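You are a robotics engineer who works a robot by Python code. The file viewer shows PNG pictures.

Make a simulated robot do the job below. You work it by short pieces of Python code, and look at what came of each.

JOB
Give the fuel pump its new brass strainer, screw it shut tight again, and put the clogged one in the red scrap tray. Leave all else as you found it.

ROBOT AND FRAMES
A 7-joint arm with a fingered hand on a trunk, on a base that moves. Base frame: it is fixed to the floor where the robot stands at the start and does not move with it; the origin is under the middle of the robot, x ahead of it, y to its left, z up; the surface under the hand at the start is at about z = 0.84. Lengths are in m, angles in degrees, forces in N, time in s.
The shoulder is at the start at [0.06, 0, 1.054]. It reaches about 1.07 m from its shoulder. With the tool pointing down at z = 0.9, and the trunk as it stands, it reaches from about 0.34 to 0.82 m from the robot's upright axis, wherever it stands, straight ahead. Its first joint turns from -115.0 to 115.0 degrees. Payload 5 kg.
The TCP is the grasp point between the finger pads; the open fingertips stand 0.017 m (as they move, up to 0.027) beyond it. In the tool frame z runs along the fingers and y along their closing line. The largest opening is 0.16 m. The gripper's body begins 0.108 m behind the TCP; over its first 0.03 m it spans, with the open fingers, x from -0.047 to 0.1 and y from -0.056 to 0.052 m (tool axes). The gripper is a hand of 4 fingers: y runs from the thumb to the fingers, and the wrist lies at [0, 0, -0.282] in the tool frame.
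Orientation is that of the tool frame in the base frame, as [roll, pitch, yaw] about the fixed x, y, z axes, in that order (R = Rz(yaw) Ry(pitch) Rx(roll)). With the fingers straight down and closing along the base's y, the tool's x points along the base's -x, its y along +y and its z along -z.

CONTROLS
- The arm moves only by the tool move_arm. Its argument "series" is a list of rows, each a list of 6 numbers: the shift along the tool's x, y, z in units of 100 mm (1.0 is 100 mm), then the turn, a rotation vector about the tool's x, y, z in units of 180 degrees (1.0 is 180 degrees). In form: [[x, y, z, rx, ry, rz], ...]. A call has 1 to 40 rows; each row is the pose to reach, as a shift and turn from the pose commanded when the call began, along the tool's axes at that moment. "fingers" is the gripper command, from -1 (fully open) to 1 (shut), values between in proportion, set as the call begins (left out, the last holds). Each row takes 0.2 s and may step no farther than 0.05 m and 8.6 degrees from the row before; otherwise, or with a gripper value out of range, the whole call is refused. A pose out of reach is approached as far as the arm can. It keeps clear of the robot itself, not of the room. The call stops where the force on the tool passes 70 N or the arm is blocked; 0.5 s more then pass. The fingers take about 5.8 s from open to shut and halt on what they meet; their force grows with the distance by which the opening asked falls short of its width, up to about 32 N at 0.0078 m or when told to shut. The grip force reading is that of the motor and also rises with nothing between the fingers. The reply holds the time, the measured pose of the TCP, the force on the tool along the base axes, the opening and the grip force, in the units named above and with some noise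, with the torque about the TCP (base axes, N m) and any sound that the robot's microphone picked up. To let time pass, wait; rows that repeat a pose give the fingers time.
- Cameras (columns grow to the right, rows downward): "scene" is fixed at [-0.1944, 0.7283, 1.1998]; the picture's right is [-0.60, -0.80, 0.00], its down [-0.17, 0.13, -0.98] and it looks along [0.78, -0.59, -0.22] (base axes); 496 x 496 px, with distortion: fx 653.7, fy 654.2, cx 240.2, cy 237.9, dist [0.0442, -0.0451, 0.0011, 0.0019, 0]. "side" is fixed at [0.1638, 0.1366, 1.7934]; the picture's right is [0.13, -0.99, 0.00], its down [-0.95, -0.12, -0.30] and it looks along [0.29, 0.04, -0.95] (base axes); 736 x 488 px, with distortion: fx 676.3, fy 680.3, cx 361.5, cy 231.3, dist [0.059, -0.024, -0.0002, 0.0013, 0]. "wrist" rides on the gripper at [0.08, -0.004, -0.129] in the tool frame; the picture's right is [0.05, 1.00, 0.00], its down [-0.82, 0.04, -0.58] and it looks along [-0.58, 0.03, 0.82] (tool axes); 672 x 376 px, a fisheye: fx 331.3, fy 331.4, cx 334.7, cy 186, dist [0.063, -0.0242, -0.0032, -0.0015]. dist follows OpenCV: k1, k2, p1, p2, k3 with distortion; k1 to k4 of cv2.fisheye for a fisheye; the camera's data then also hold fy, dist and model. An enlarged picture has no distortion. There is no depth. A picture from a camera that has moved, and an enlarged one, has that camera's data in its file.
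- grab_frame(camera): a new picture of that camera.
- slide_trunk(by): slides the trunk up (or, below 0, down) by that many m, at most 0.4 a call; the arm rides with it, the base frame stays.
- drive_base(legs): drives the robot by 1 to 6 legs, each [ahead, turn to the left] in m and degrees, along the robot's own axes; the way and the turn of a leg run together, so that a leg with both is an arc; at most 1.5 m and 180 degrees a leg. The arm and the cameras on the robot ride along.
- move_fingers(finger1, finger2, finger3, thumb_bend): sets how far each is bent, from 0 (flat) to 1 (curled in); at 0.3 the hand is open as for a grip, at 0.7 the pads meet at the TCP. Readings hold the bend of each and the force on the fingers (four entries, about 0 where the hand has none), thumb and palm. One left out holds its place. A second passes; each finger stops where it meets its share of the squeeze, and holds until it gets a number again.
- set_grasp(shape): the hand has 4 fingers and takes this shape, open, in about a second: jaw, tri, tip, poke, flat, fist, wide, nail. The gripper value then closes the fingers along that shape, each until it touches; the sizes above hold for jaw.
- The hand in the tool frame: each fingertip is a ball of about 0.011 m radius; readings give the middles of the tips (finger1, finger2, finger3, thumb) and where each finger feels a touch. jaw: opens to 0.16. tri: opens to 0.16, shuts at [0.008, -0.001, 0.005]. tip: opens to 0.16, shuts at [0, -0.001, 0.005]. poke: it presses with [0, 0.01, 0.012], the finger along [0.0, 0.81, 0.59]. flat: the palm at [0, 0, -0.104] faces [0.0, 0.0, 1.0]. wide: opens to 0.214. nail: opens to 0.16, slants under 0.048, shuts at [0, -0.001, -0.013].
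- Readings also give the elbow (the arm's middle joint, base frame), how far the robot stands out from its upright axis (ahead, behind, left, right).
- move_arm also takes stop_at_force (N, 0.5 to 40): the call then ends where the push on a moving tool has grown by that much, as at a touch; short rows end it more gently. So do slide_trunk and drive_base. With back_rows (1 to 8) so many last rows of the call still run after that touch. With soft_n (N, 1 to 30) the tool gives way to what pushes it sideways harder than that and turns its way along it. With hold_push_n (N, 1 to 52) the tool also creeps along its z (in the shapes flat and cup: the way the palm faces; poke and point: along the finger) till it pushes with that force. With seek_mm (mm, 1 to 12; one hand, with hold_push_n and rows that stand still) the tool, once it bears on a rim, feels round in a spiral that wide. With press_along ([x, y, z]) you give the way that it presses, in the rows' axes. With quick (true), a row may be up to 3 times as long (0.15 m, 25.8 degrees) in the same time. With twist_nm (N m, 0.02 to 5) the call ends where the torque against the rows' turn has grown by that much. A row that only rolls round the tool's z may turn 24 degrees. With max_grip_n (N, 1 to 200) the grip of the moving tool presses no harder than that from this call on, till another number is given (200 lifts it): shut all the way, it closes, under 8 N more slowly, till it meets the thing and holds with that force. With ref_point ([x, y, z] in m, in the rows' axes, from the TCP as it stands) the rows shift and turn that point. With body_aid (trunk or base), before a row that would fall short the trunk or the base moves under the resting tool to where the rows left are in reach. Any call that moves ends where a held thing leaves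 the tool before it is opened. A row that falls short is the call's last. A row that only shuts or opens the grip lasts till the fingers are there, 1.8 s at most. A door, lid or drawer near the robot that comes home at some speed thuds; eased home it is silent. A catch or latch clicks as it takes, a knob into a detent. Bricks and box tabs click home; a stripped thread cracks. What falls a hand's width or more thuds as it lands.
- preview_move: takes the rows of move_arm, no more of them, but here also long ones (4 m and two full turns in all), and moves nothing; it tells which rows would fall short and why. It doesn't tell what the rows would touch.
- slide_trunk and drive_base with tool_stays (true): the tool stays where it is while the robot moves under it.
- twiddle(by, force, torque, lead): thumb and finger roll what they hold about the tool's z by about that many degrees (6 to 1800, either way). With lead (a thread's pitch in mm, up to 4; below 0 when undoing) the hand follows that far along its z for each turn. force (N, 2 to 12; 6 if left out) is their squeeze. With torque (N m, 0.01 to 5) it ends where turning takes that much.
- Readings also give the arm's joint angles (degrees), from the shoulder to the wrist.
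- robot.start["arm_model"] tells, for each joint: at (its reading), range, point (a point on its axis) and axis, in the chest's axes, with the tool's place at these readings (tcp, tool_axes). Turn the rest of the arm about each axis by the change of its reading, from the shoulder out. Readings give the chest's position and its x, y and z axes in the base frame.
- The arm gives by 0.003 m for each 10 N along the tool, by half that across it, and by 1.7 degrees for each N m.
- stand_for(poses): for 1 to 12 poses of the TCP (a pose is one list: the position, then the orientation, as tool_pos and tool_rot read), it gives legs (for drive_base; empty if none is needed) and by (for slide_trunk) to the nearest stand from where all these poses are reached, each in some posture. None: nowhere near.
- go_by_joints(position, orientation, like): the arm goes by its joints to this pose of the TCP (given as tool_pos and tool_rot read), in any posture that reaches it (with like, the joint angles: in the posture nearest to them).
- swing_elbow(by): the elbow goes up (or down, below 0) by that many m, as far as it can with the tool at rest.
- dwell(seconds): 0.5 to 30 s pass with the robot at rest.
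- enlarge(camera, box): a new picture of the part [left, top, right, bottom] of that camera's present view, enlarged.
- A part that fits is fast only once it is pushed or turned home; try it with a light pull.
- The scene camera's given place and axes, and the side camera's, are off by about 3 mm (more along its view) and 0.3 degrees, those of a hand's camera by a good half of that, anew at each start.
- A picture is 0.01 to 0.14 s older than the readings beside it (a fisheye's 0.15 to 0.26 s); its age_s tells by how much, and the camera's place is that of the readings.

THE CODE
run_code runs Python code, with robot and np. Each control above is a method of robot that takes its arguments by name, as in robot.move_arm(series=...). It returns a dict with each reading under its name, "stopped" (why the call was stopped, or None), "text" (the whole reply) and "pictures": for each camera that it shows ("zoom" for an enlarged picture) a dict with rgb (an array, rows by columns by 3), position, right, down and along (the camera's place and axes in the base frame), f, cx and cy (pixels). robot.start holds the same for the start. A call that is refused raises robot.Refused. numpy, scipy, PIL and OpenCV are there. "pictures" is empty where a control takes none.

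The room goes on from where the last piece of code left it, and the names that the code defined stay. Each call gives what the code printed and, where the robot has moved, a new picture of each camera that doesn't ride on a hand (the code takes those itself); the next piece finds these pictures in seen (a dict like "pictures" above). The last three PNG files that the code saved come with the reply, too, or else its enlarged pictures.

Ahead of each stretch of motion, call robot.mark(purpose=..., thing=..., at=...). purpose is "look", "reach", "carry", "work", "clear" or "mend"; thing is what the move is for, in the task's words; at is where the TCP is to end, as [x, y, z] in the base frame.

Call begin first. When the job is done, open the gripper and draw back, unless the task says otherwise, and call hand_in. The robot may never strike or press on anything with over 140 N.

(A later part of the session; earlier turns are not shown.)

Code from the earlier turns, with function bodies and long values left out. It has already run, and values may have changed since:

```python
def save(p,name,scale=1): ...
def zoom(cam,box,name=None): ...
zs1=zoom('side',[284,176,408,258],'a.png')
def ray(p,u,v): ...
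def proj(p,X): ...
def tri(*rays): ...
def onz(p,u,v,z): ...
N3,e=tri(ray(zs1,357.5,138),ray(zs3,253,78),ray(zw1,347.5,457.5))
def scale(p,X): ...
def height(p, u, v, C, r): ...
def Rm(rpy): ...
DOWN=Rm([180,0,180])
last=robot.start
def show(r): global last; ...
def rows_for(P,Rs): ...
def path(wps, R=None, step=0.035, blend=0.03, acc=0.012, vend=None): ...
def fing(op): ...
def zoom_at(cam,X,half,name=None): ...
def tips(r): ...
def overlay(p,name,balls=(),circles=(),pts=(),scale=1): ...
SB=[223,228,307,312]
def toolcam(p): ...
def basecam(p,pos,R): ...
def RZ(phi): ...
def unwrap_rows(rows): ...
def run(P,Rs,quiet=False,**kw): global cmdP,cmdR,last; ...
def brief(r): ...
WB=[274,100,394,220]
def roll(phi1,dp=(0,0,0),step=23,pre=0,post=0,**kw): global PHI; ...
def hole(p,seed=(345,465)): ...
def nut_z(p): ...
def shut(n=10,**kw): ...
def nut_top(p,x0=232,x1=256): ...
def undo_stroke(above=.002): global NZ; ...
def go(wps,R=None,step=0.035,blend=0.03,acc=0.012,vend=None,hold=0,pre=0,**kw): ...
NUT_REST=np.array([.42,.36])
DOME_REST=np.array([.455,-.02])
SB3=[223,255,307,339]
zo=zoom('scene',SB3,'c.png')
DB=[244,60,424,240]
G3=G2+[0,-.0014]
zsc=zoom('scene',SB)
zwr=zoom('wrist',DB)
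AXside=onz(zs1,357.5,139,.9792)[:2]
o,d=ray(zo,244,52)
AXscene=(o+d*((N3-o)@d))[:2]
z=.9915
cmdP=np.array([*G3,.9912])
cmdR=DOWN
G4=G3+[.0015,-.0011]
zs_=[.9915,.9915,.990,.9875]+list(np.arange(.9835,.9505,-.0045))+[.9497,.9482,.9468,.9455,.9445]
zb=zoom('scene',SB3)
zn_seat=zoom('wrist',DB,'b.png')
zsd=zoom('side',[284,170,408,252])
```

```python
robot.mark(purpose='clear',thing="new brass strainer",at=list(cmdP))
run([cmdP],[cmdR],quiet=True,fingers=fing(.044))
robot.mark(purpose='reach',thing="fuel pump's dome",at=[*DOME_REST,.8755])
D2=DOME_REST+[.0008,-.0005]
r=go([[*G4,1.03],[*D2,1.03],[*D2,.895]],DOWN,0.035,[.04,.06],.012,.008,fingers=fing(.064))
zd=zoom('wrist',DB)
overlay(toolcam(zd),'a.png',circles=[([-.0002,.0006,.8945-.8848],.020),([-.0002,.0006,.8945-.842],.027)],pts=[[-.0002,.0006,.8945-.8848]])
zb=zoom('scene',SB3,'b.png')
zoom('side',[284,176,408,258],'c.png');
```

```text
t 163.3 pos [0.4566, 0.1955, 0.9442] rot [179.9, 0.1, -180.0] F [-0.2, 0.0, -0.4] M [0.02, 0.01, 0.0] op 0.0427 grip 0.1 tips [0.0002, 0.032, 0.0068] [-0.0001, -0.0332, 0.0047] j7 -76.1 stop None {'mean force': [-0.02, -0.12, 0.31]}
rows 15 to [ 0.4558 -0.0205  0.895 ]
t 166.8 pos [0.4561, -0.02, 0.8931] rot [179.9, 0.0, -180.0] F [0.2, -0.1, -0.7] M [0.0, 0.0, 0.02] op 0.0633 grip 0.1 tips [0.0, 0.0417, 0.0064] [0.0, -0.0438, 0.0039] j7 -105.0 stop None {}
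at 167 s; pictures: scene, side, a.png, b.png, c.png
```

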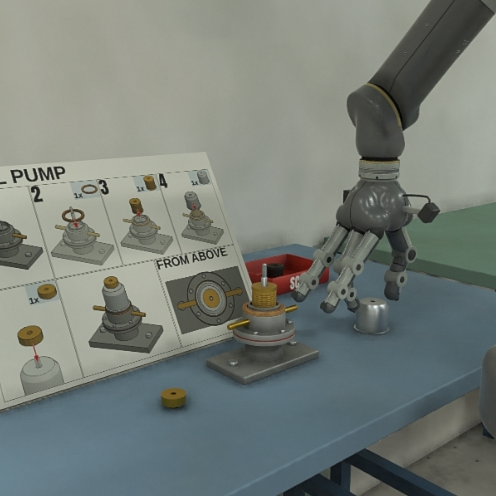

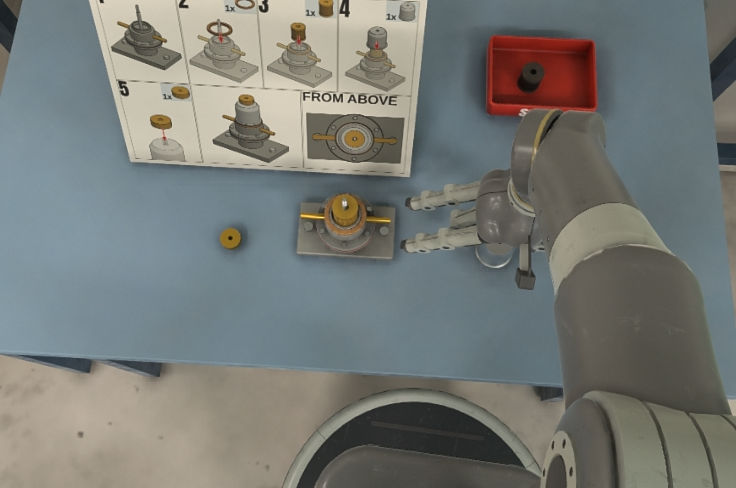

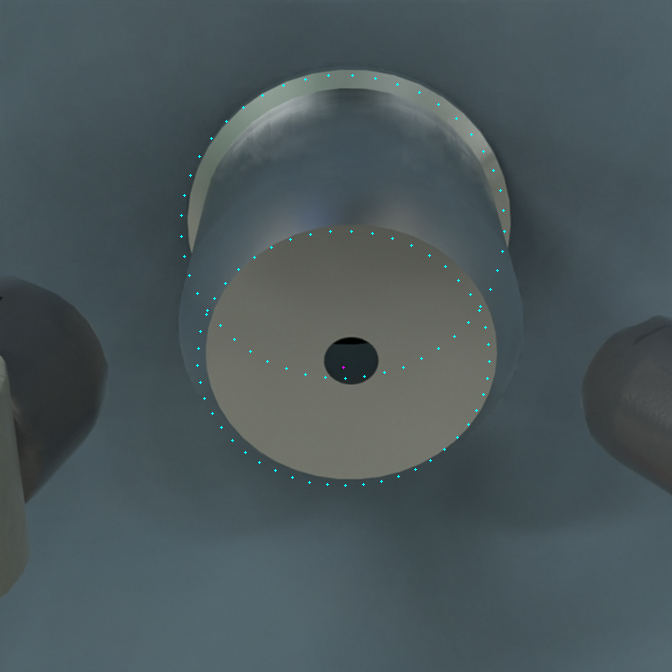

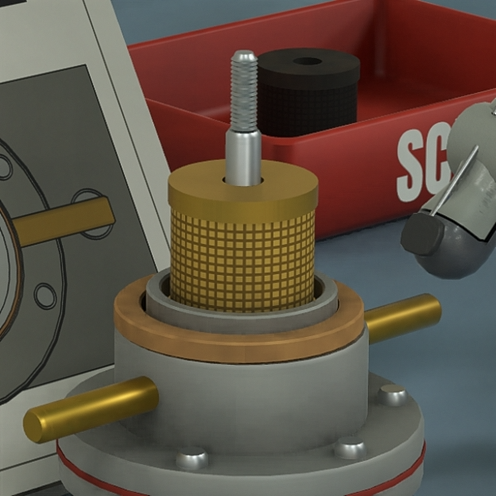

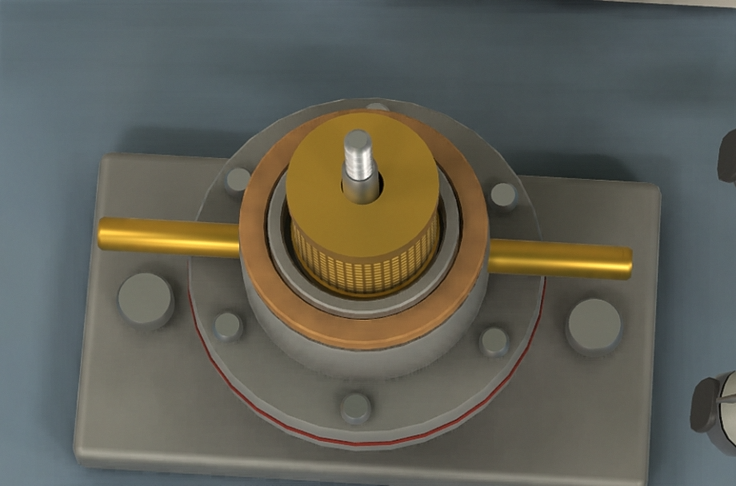

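```python
D3=D2+[-.0011,.0008]
r=go([[*D3,.8765]],step=.008,acc=.005,fingers=fing(.054))
r=shut(8)
zdg=zoom('wrist',[214,30,454,270])
if r['finger_force']>4 and .043<r['opening']<.05:
    G5=np.array([.4545,.1968])
    robot.mark(purpose='carry',thing="fuel pump's dome",at=[*G5,.956])
    r=go([[*D3,1.042],[*G5,1.042],[*G5,.979]],DOWN,0.03,[.06,.018],.01,.004,hold=1)
    def views(circ,zt=None):
        global zsd,zsc,zwr
        zt=zt or last['tool_pos'][2]
        zsd=zoom('side',[284,170,408,252]);zsc=zoom('scene',[218,230,312,324]);zwr=zoom('wrist',[234,50,434,250])
        overlay(zsd,'a.png',circles=[([*AXside,z],r) for z,r in circ],scale=1.5)
        overlay(zsc,'b.png',circles=[([*AXscene,z],r) for z,r in circ],scale=2)
        overlay(toolcam(zwr),'c.png',circles=[([-.0002,.0006,zt-z],r) for z,r in circ],scale=1.5)
    views([(.9875,.020),(.9875,.0037),(.9445,.0268),(.920,.028)],.979)
```

```text
rows 4 to [ 0.4547 -0.0197  0.8765]
t 168.0 pos [0.4559, -0.0207, 0.8765] rot [179.9, 0.1, -180.0] F [0.8, 0.8, 0.2] M [-0.02, -0.03, -0.02] op 0.0534 grip 0.1 tips [0.0002, 0.0372, 0.0065] [0.0001, -0.0406, 0.0037] j7 -103.6 stop None {}
t 169.1 pos [0.456, -0.0207, 0.8763] rot [179.9, 0.1, -180.0] F [0.0, -0.2, -0.1] M [0.01, -0.03, -0.01] op 0.0456 grip 8.0 tips [-0.0001, 0.0321, 0.0053] [0.0001, -0.0363, 0.0039] j7 -103.6 stop None {'mean force': [-0.11, -0.23, 0.09], 'touch': [None, [0.0006, 0.0238, 0.0058], None, [-0.0014, -0.0267, 0.0032]]}
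rows 20 to [0.4545 0.1968 0.979 ]
t 173.2 pos [0.4552, 0.1958, 0.9792] rot [179.9, 0.0, -180.0] F [-0.2, 0.3, -1.1] M [0.0, 0.03, 0.0] op 0.045 grip 7.8 tips [0.0003, 0.0323, 0.0057] [0.0001, -0.0363, 0.0039] j7 -79.4 stop None {'touch': [None, [0.0013, 0.0252, 0.0057], None, [-0.0006, -0.0265, 0.0035]]}
at 173 s; pictures: scene, side, a.png, b.png, c.png
```

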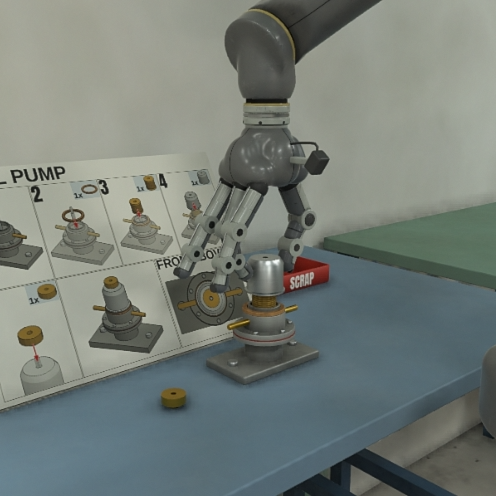

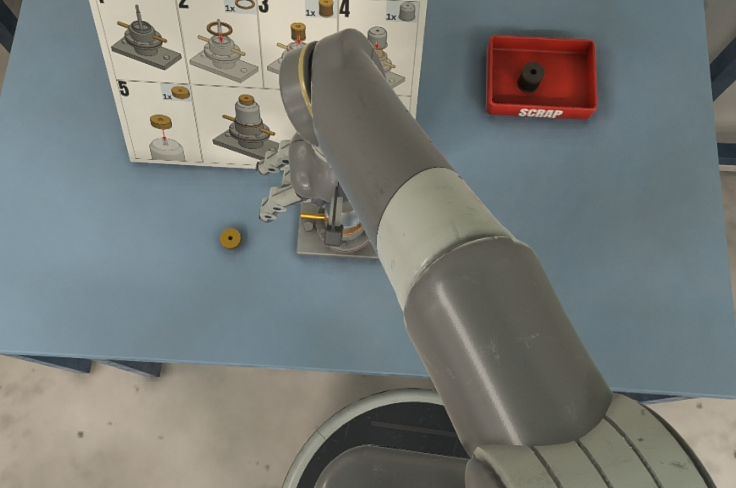

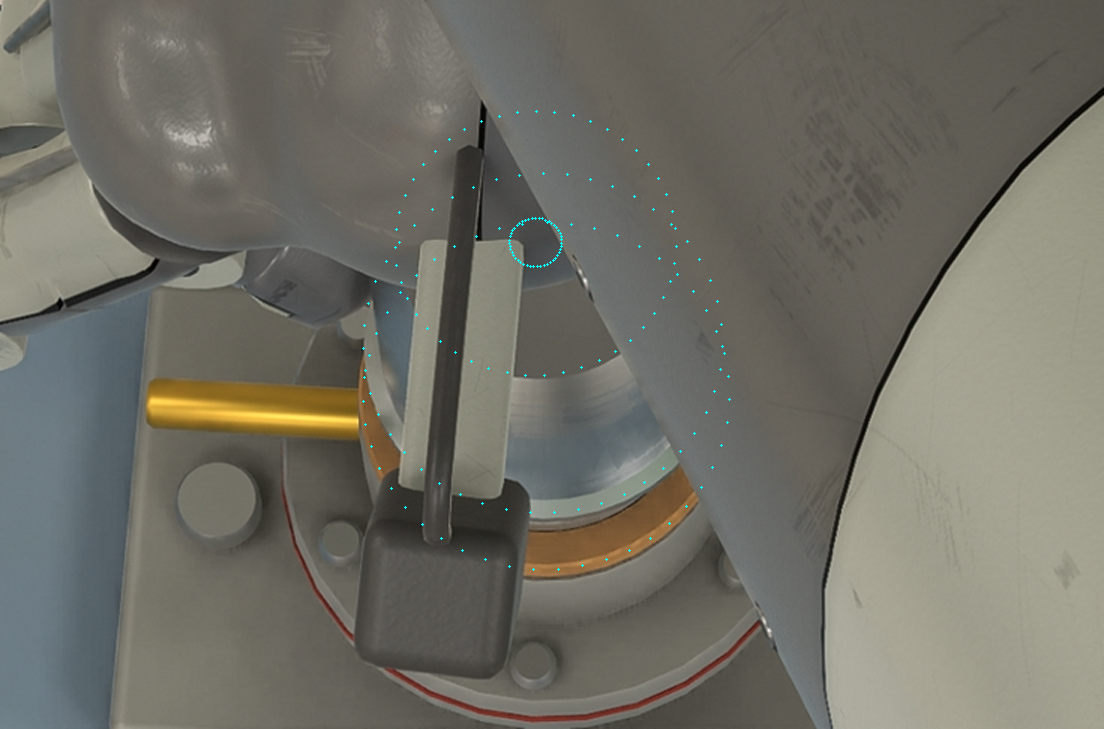

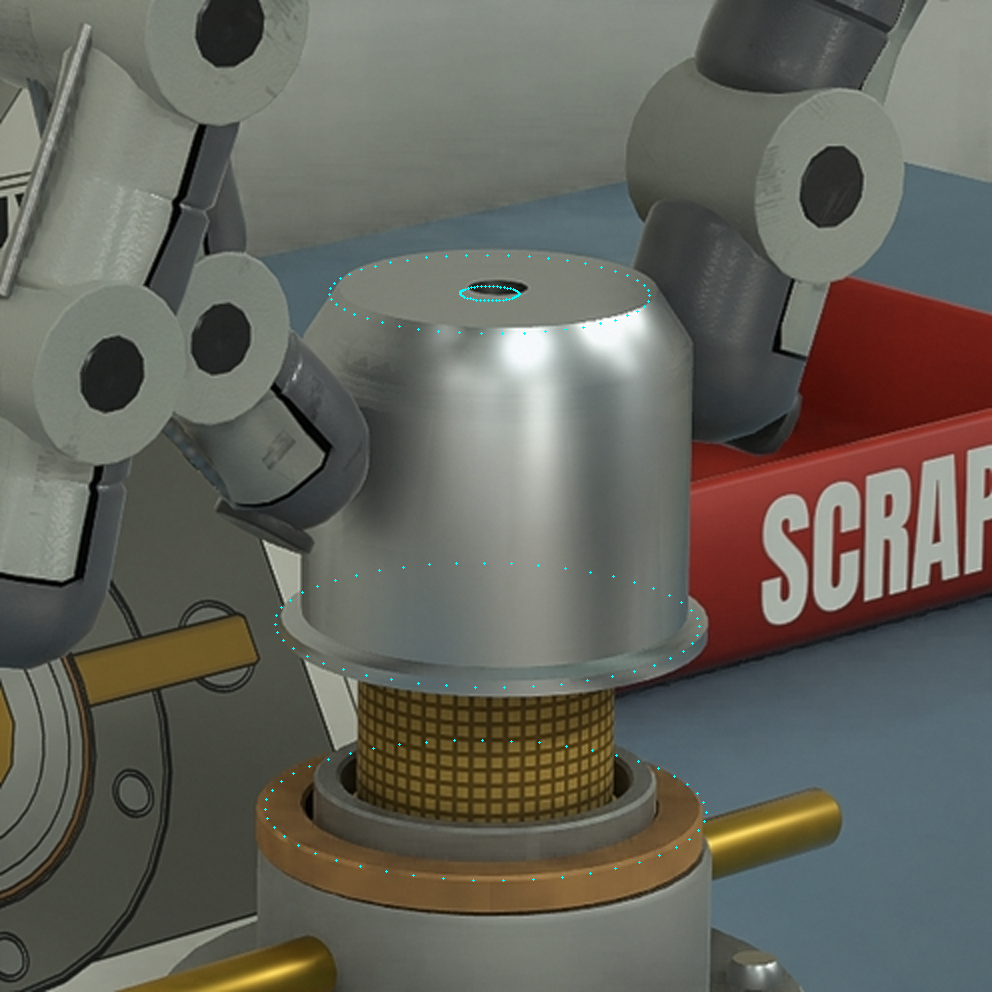

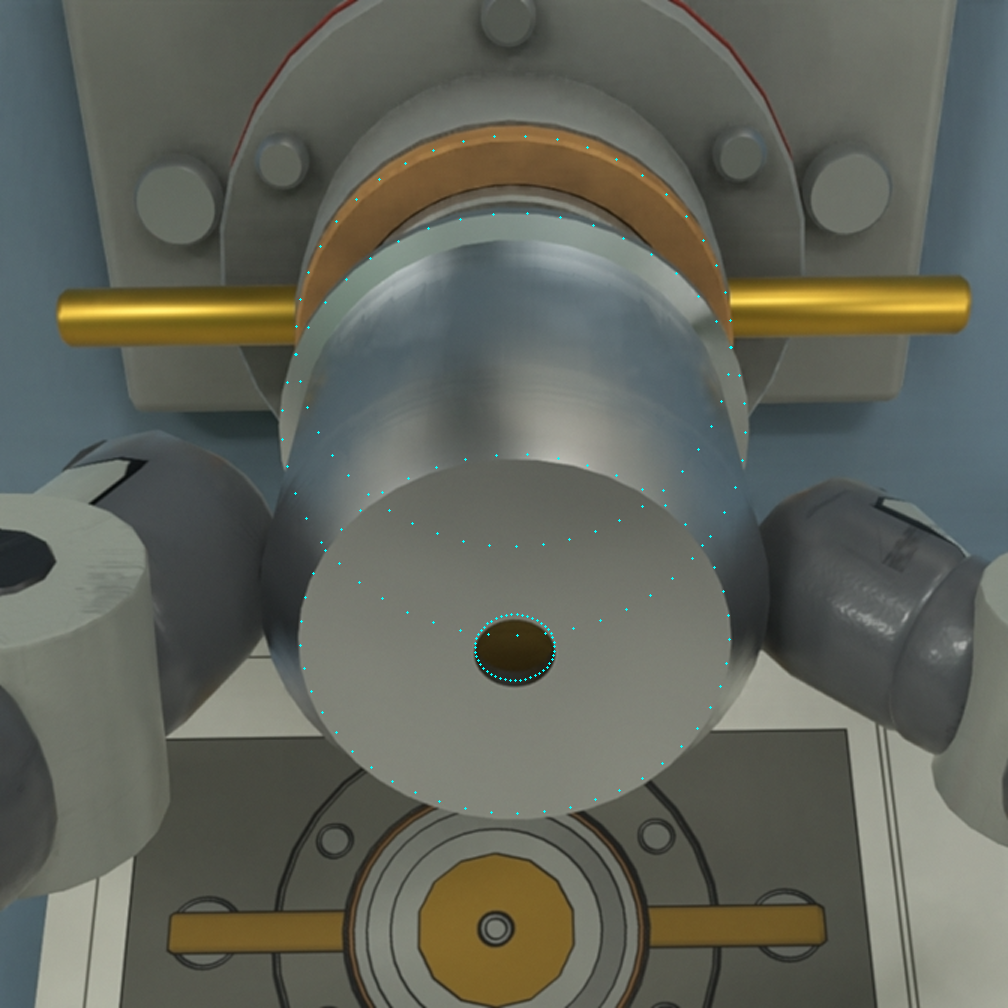

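```python
G6=G5+[.001,.0003]
zs_=[.978,.976,.974,.972,.970,.967,.964,.961,.959,.9575,.956,.9547,.9535]
r=run([[*G6,z] for z in zs_],[DOWN]*len(zs_),quiet=True,stop_at_force=3)
views([(.965,.020),(.922,.0268)])
```

```text
t 176.4 pos [0.4571, 0.1967, 0.9554] rot [179.9, 0.1, -180.0] F [-1.2, -0.4, 1.7] M [-0.01, 0.0, -0.04] op 0.0451 grip 7.9 tips [0.0003, 0.0323, 0.0057] [0.0001, -0.0363, 0.0039] j7 -77.1 stop stopped in row 13: the force on the tool changed by as much as was asked; the commanded pose now lies on the row's line, as far along as the tool got {'touch': [None, [0.0016, 0.025, 0.0059], None, [-0.0009, -0.0261, 0.004]], 'stopped in row 13': "the force on the tool changed by as much as was asked; the commanded pose now lies on the row's line, as far along as the tool got"}
at 176 s; pictures: scene, side, a.png, b.png, c.png
```

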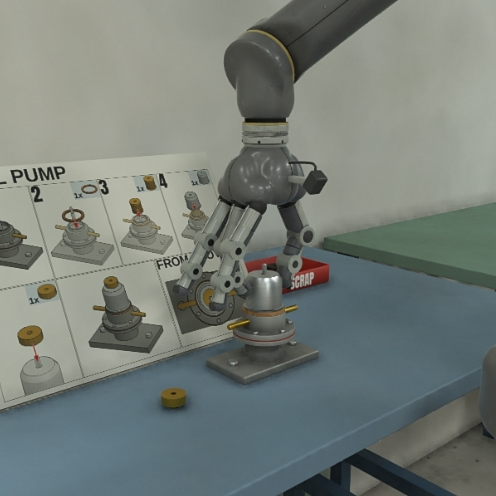

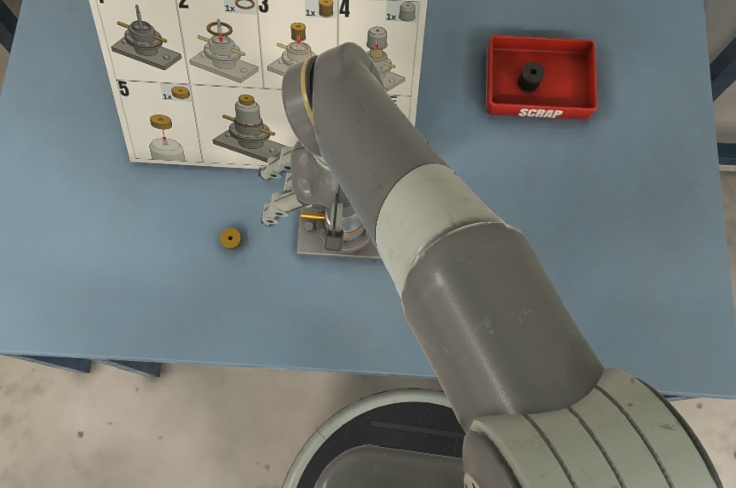

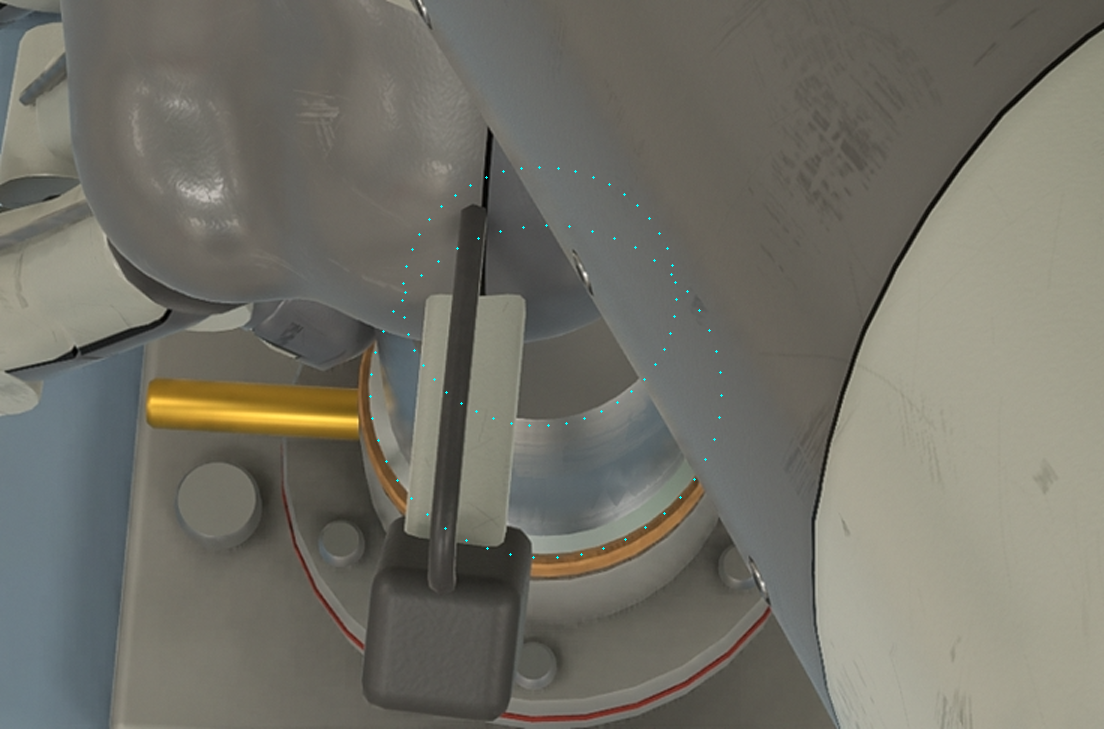

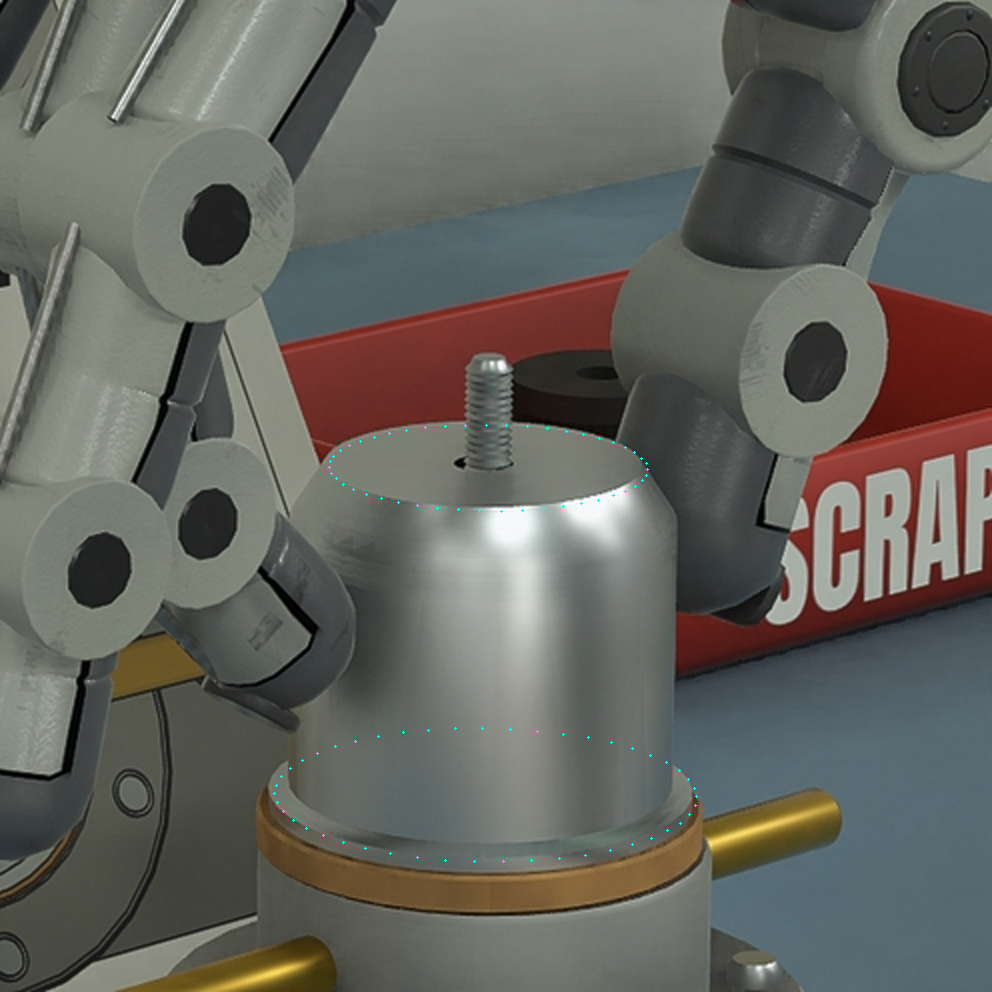

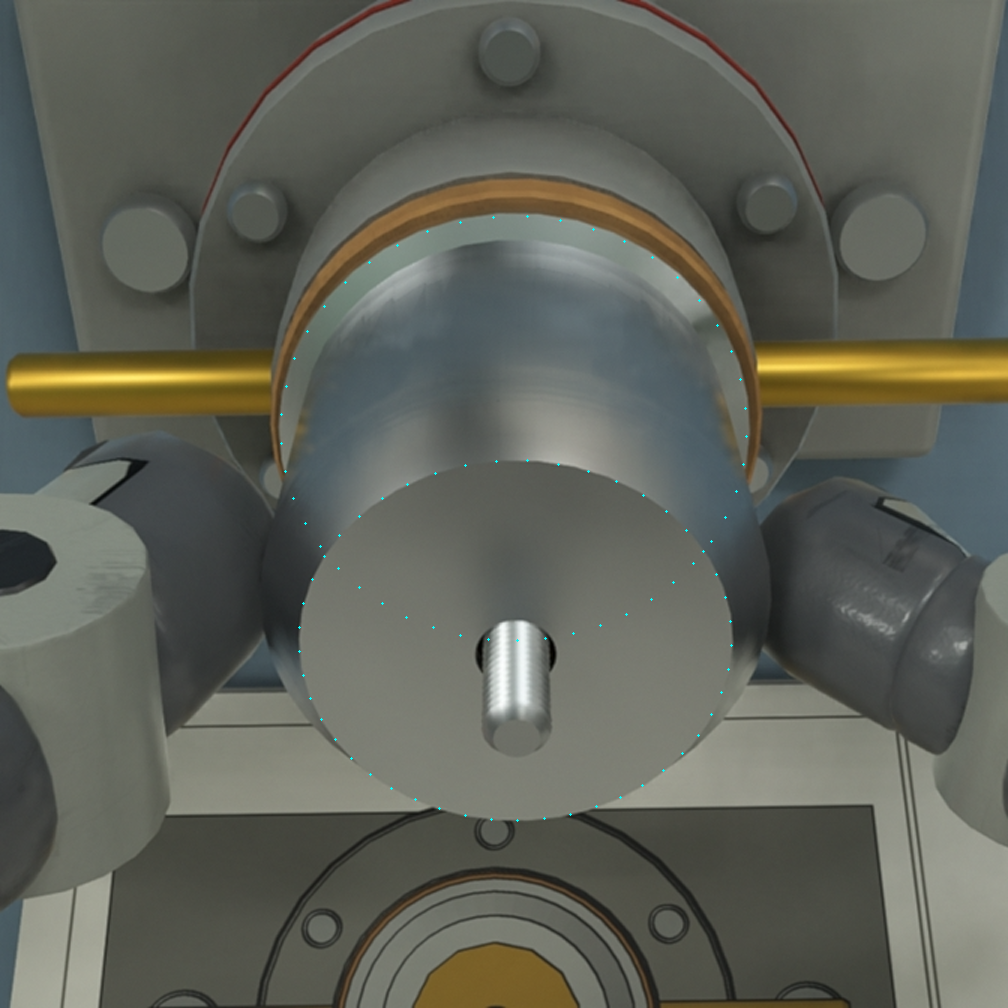

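```python
cmdP=np.array([*G6,.955]); cmdR=DOWN
robot.mark(purpose='clear',thing="fuel pump's dome",at=list(cmdP))
run([cmdP],[cmdR],quiet=True,fingers=fing(.058))
N2=NUT_REST+[-.0003,.0006]
robot.mark(purpose='reach',thing="fuel pump's thumb nut",at=[*N2,.859])
r=go([[*G6,1.025],[*N2,1.025],[*N2,.876]],DOWN,0.035,[.03,.08],.012,.007)
zd=zoom('wrist',WB); h=hole(zd,(345,360)); print(h)
zt=r['tool_pos'][2]
overlay(toolcam(zd),'a.png',circles=[([-.0002,.0006,zt-.855],.0148)],pts=[[-.0002,.0006,zt-.855]])
print(onz(toolcam(zd),*h[0],zt-.855)-[-.0002,.0006,0])
zoom('scene',SB,'b.png');
```

```text
t 177.9 pos [0.4572, 0.1968, 0.9551] rot [179.9, 0.1, -180.0] F [0.7, -1.0, 0.0] M [-0.05, 0.04, -0.01] op 0.0574 grip 0.0 tips [-0.0003, 0.0382, 0.0059] [-0.0006, -0.0412, 0.0045] j7 -77.1 stop None {'mean force': [-0.08, -0.2, 0.49]}
rows 13 to [0.4197 0.3606 0.876 ]
t 181.0 pos [0.4195, 0.3625, 0.8746] rot [179.9, 0.1, -180.0] F [-0.2, 0.7, 0.8] M [0.03, -0.01, 0.02] op 0.0574 grip 0.0 tips [-0.0003, 0.0382, 0.0059] [0.0006, -0.0419, 0.0038] j7 -47.6 stop None {}
(array([342.7065, 258.1678]), 3666)
[ 0.0006 -0.0004  0.0196]
at 181 s; pictures: scene, side, a.png, b.png
```

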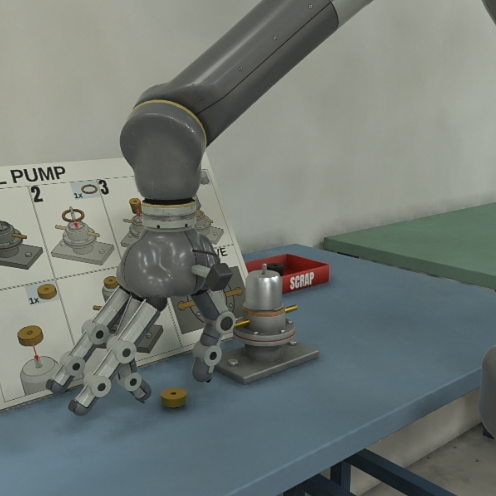

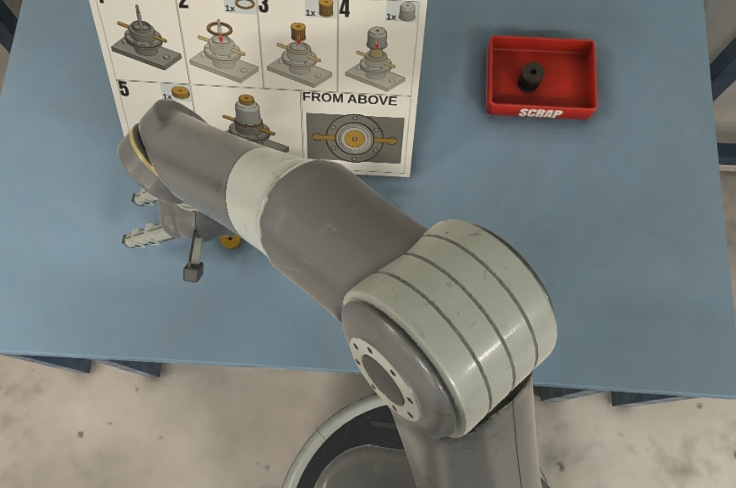

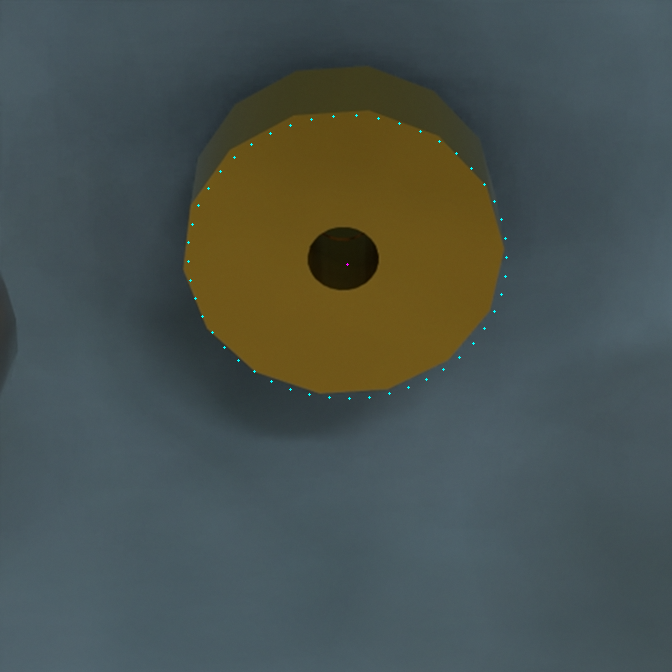

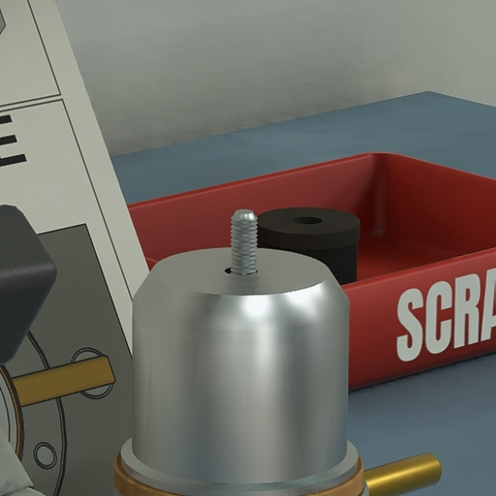

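```python
N3_=N2+[-.0003,-.0002]
zs_=[.871,.866,.863,.8615,.860,.8588,.8576]
r=run([[*N3_,z] for z in zs_],[DOWN]*len(zs_),quiet=True,stop_at_force=3,fingers=fing(.036))
if r['stopped']: cmdP=np.array([*N3_,r['tool_pos'][2]]); cmdR=DOWN
print(last['finger forces'])
zd=zoom('wrist',WB,'a.png'); print(hole(zd,(345,440)))
zn=zoom_at('scene',[*NUT_REST,.86],42,'b.png')
```

```text
t 183.2 pos [0.4214, 0.361, 0.8585] rot [-180.0, 0.1, -180.0] F [0.4, 0.3, 3.4] M [-0.08, 0.05, 0.01] op 0.0363 grip 0.0 tips [-0.0007, 0.0285, 0.006] [-0.0006, -0.0301, 0.0046] j7 -46.2 stop stopped in row 7: the force on the tool changed by as much as was asked; the commanded pose now lies on the row's line, as far along as the tool got {'touch': [None, None, None, [0.0019, -0.0338, 0.0192]], 'stopped in row 7': "the force on the tool changed by as much as was asked; the commanded pose now lies on the row's line, as far along as the tool got"}
[0.0, 0.0, 0.1, 0.0, 2.7, 0.0]
(array([354.0187, 355.5132]), 4267)
at 183 s; pictures: scene, side, a.png, b.png
```

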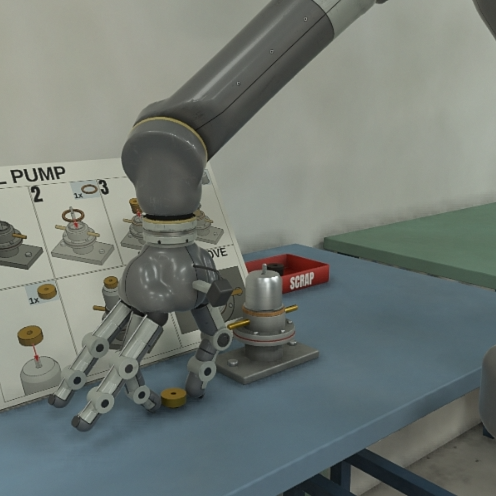

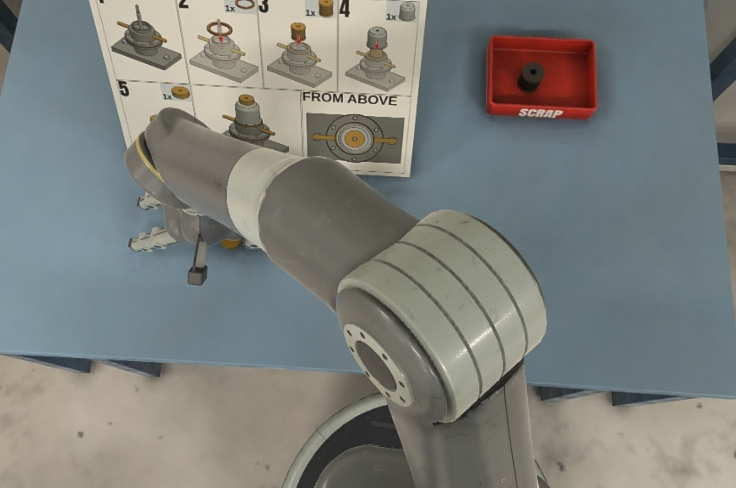

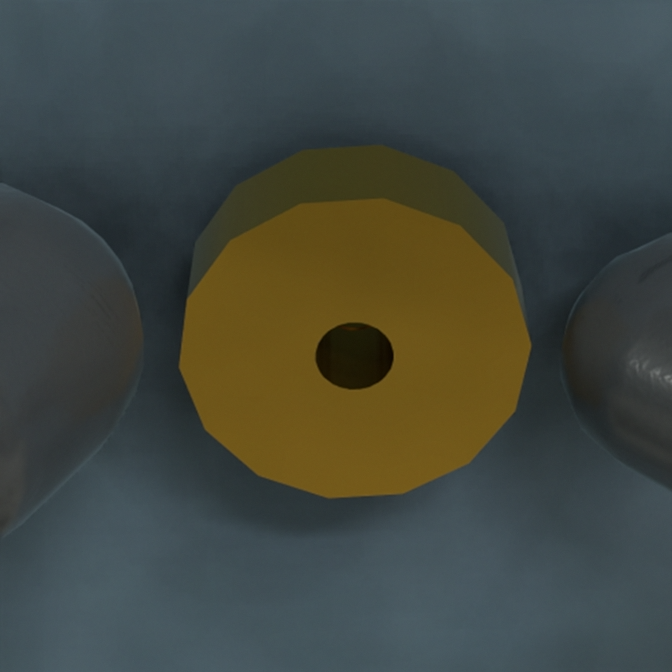

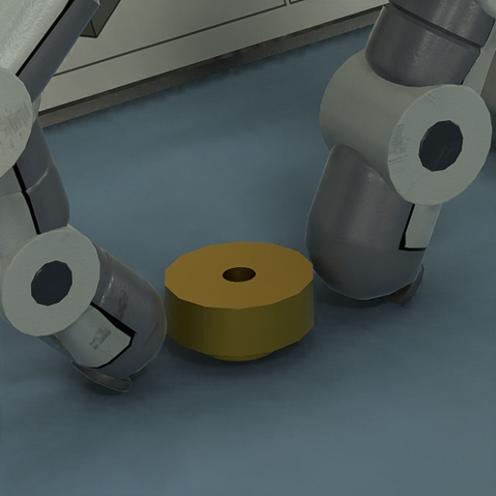

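```python
r=shut(8)
zd=zoom('wrist',WB); h=hole(zd,(345,440)); print(h,last['finger forces'])
zn=zoom_at('scene',[*NUT_REST,.86],42,'a.png')
if r['finger_force']>4 and .021<r['opening']<.031 and np.linalg.norm(h[0]-[350,355])<25:
    G7=np.array([.4543,.1969])
    robot.mark(purpose='carry',thing="fuel pump's thumb nut",at=[*G7,.988])
    r=go([[*N3_,1.025],[*G7,1.025],[*G7,1.002]],RZ(-85),0.03,[.07,.02],.008,.005,hold=1); PHI=-85
    zsc=zoom('scene',SB); zwr=zoom('wrist',[234,50,434,250]); print(hole(zoom('wrist',WB),(345,440)))
    zt=r['tool_pos'][2]
    overlay(zsc,'b.png',circles=[([*AXscene,zt-.0035],.0148),([*AXscene,zt-.0035],.0033),([*AXscene,zt-.0185],.0076)],scale=2)
    overlay(toolcam(zwr),'c.png',circles=[([-.0002,.0006,.0035],.0148),([-.0002,.0006,.0135],.0148),([-.0002,.0006,zt-.965],.02),([-.0002,.0006,zt-.916],.0285)],scale=1.5)
```

```text
t 184.7 pos [0.4213, 0.3608, 0.8583] rot [-180.0, 0.1, -180.0] F [-0.5, -1.5, 3.6] M [-0.05, -0.01, -0.02] op 0.024 grip 8.3 tips [-0.0005, 0.0228, 0.0059] [0.0, -0.0227, 0.0046] j7 -46.2 stop None {'mean force': [0.08, -0.99, 2.69], 'touch': [None, [0.0002, 0.0147, 0.0074], None, [0.0017, -0.016, 0.0063]]}
(array([363.6132, 356.4076]), 4271) [0.0, 7.8, 0.0, 0.0, 9.0, 0.0]
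rows 16 to [0.4543 0.1969 1.002 ]
t 188.4 pos [0.4556, 0.196, 1.0011] rot [-179.9, -0.2, -95.1] F [-0.5, 0.0, -1.3] M [-0.01, 0.07, 0.0] op 0.024 grip 8.5 tips [-0.0005, 0.0228, 0.0059] [0.0, -0.0227, 0.0046] j7 -164.4 stop None {'touch': [None, [-0.0006, 0.0153, 0.0063], None, [0.0011, -0.0136, 0.0034]]}
(array([363.7993, 355.9243]), 4319)
at 188 s; pictures: scene, side, a.png, b.png, c.png
```

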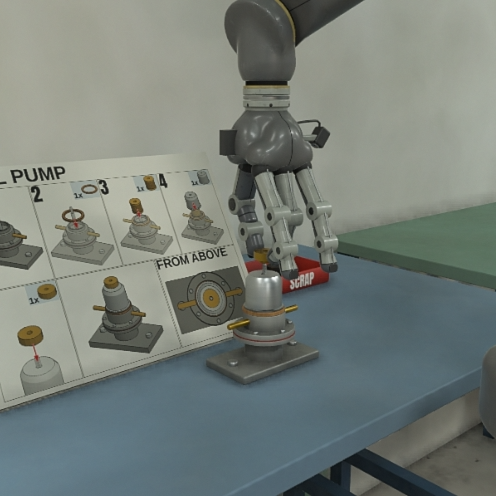

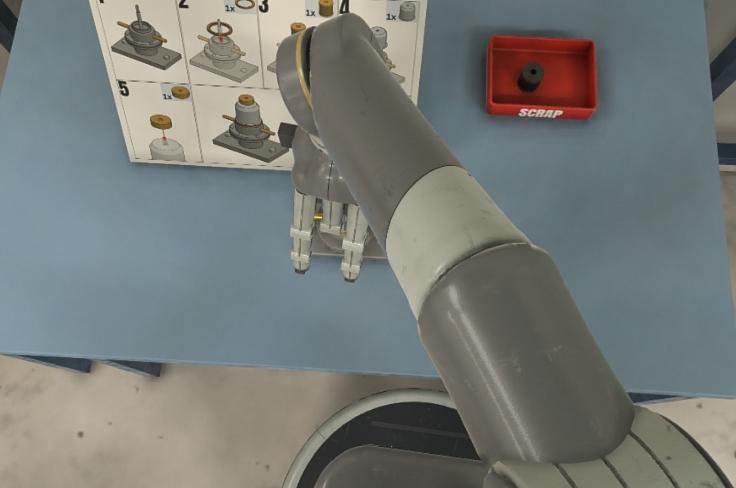

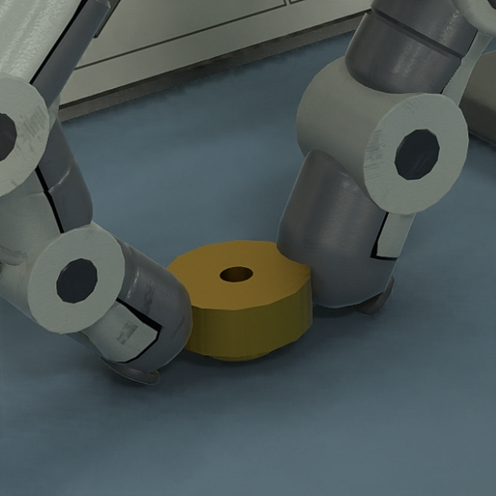

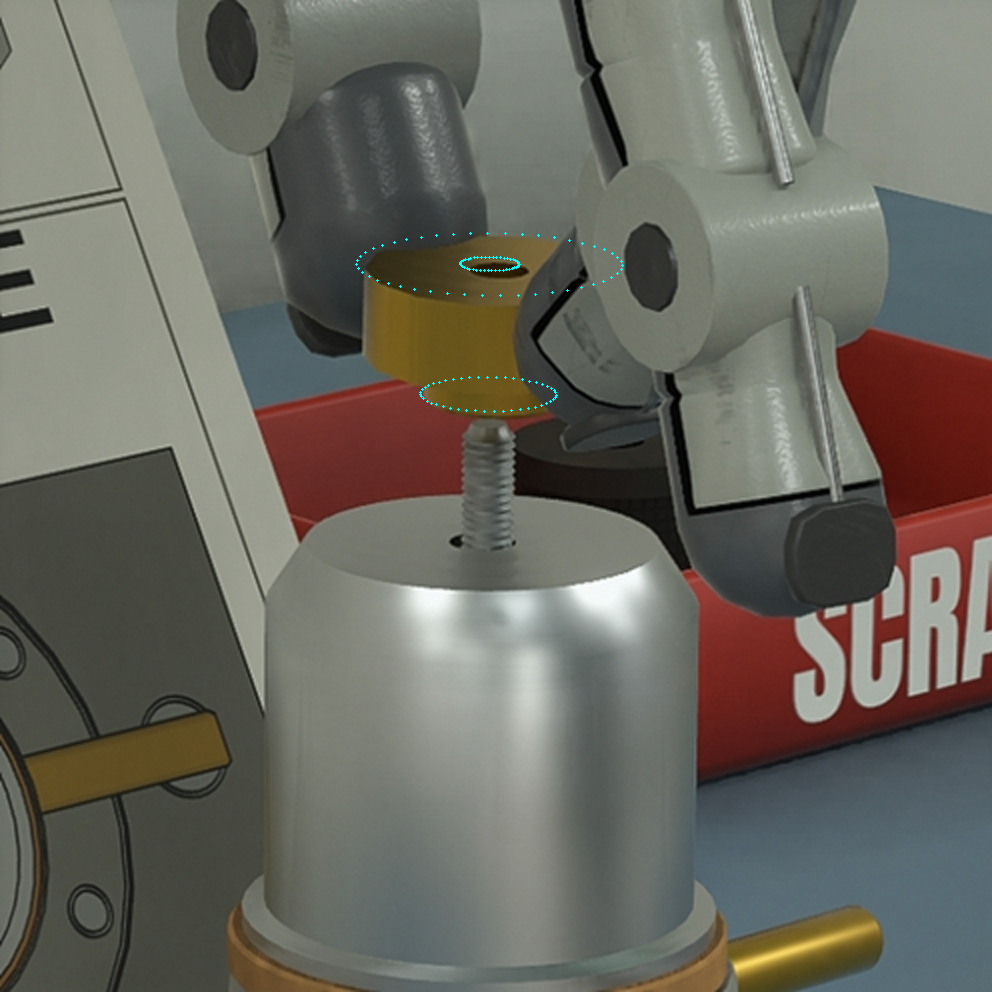

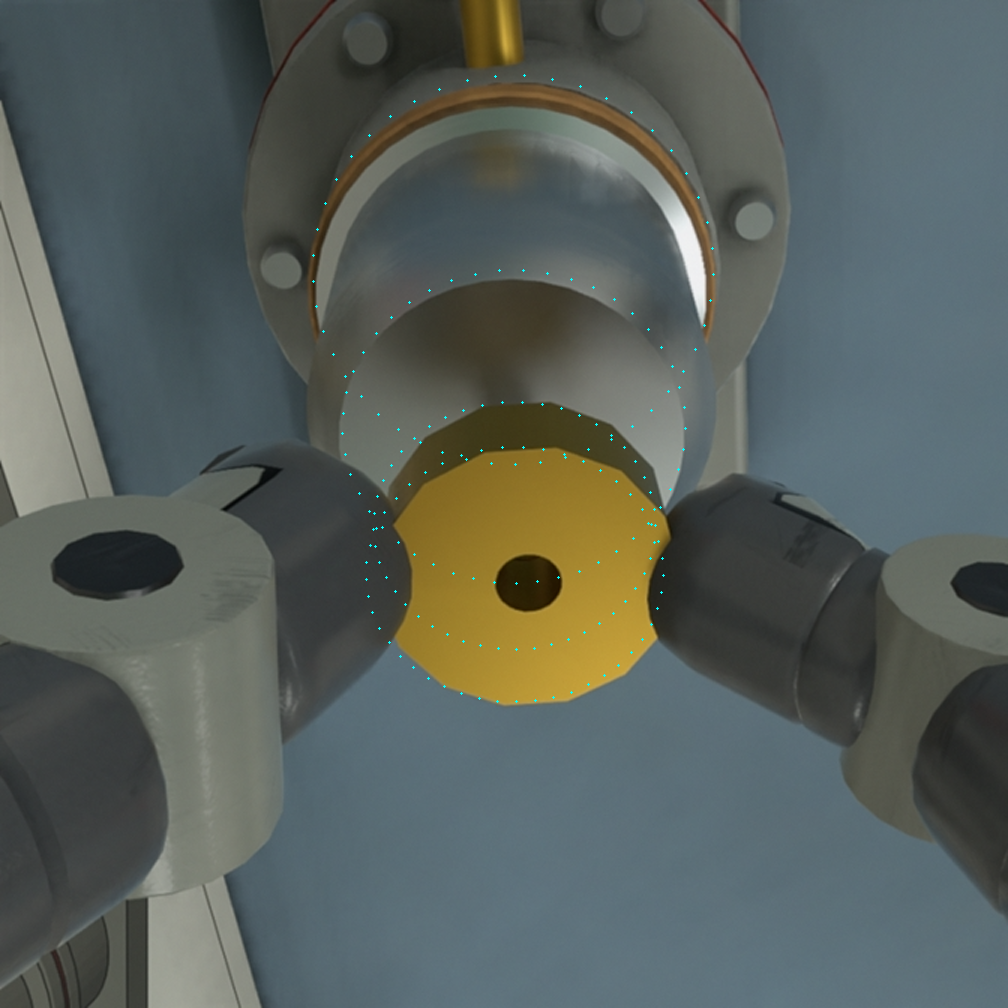

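```python
G8=G7+[.00085,.00025]
zs_=[1.0015,1.0005]+list(np.arange(.999,.9855,-.0015))
r=run([[*G8,z] for z in zs_],[RZ(-85)]*len(zs_),quiet=True,stop_at_force=2.5)
if r['stopped']: cmdP=np.array([*G8,r['tool_pos'][2]]); cmdR=RZ(-85)
zsc=zoom('scene',SB); zwr=zoom('wrist',WB,'b.png'); print(hole(zwr,(345,440)),nut_z(zsc))
zt=r['tool_pos'][2]
overlay(zsc,'a.png',circles=[([*AXscene,zt-.0035],.0148),([*AXscene,zt-.0035],.0033),([*AXscene,zt-.0185],.0076)],scale=2)
```

```text
t 191.3 pos [0.4539, 0.1977, 0.9863] rot [-180.0, -0.2, -95.2] F [-0.1, -1.4, -1.8] M [0.04, 0.02, -0.01] op 0.024 grip 7.7 tips [0.0001, 0.0219, 0.0062] [-0.0002, -0.0242, 0.0041] j7 -162.8 stop stopped in row 11: the force on the tool changed by as much as was asked; the commanded pose now lies on the row's line, as far along as the tool got {'touch': [None, [-0.0002, 0.0137, 0.0073], None, [0.0012, -0.0145, 0.0038]], 'stopped in row 11': "the force on the tool changed by as much as was asked; the commanded pose now lies on the row's line, as far along as the tool got"}
(array([358.5025, 353.3704]), 4314) 0.9838042367315769
at 191 s; pictures: scene, side, b.png, a.png
```

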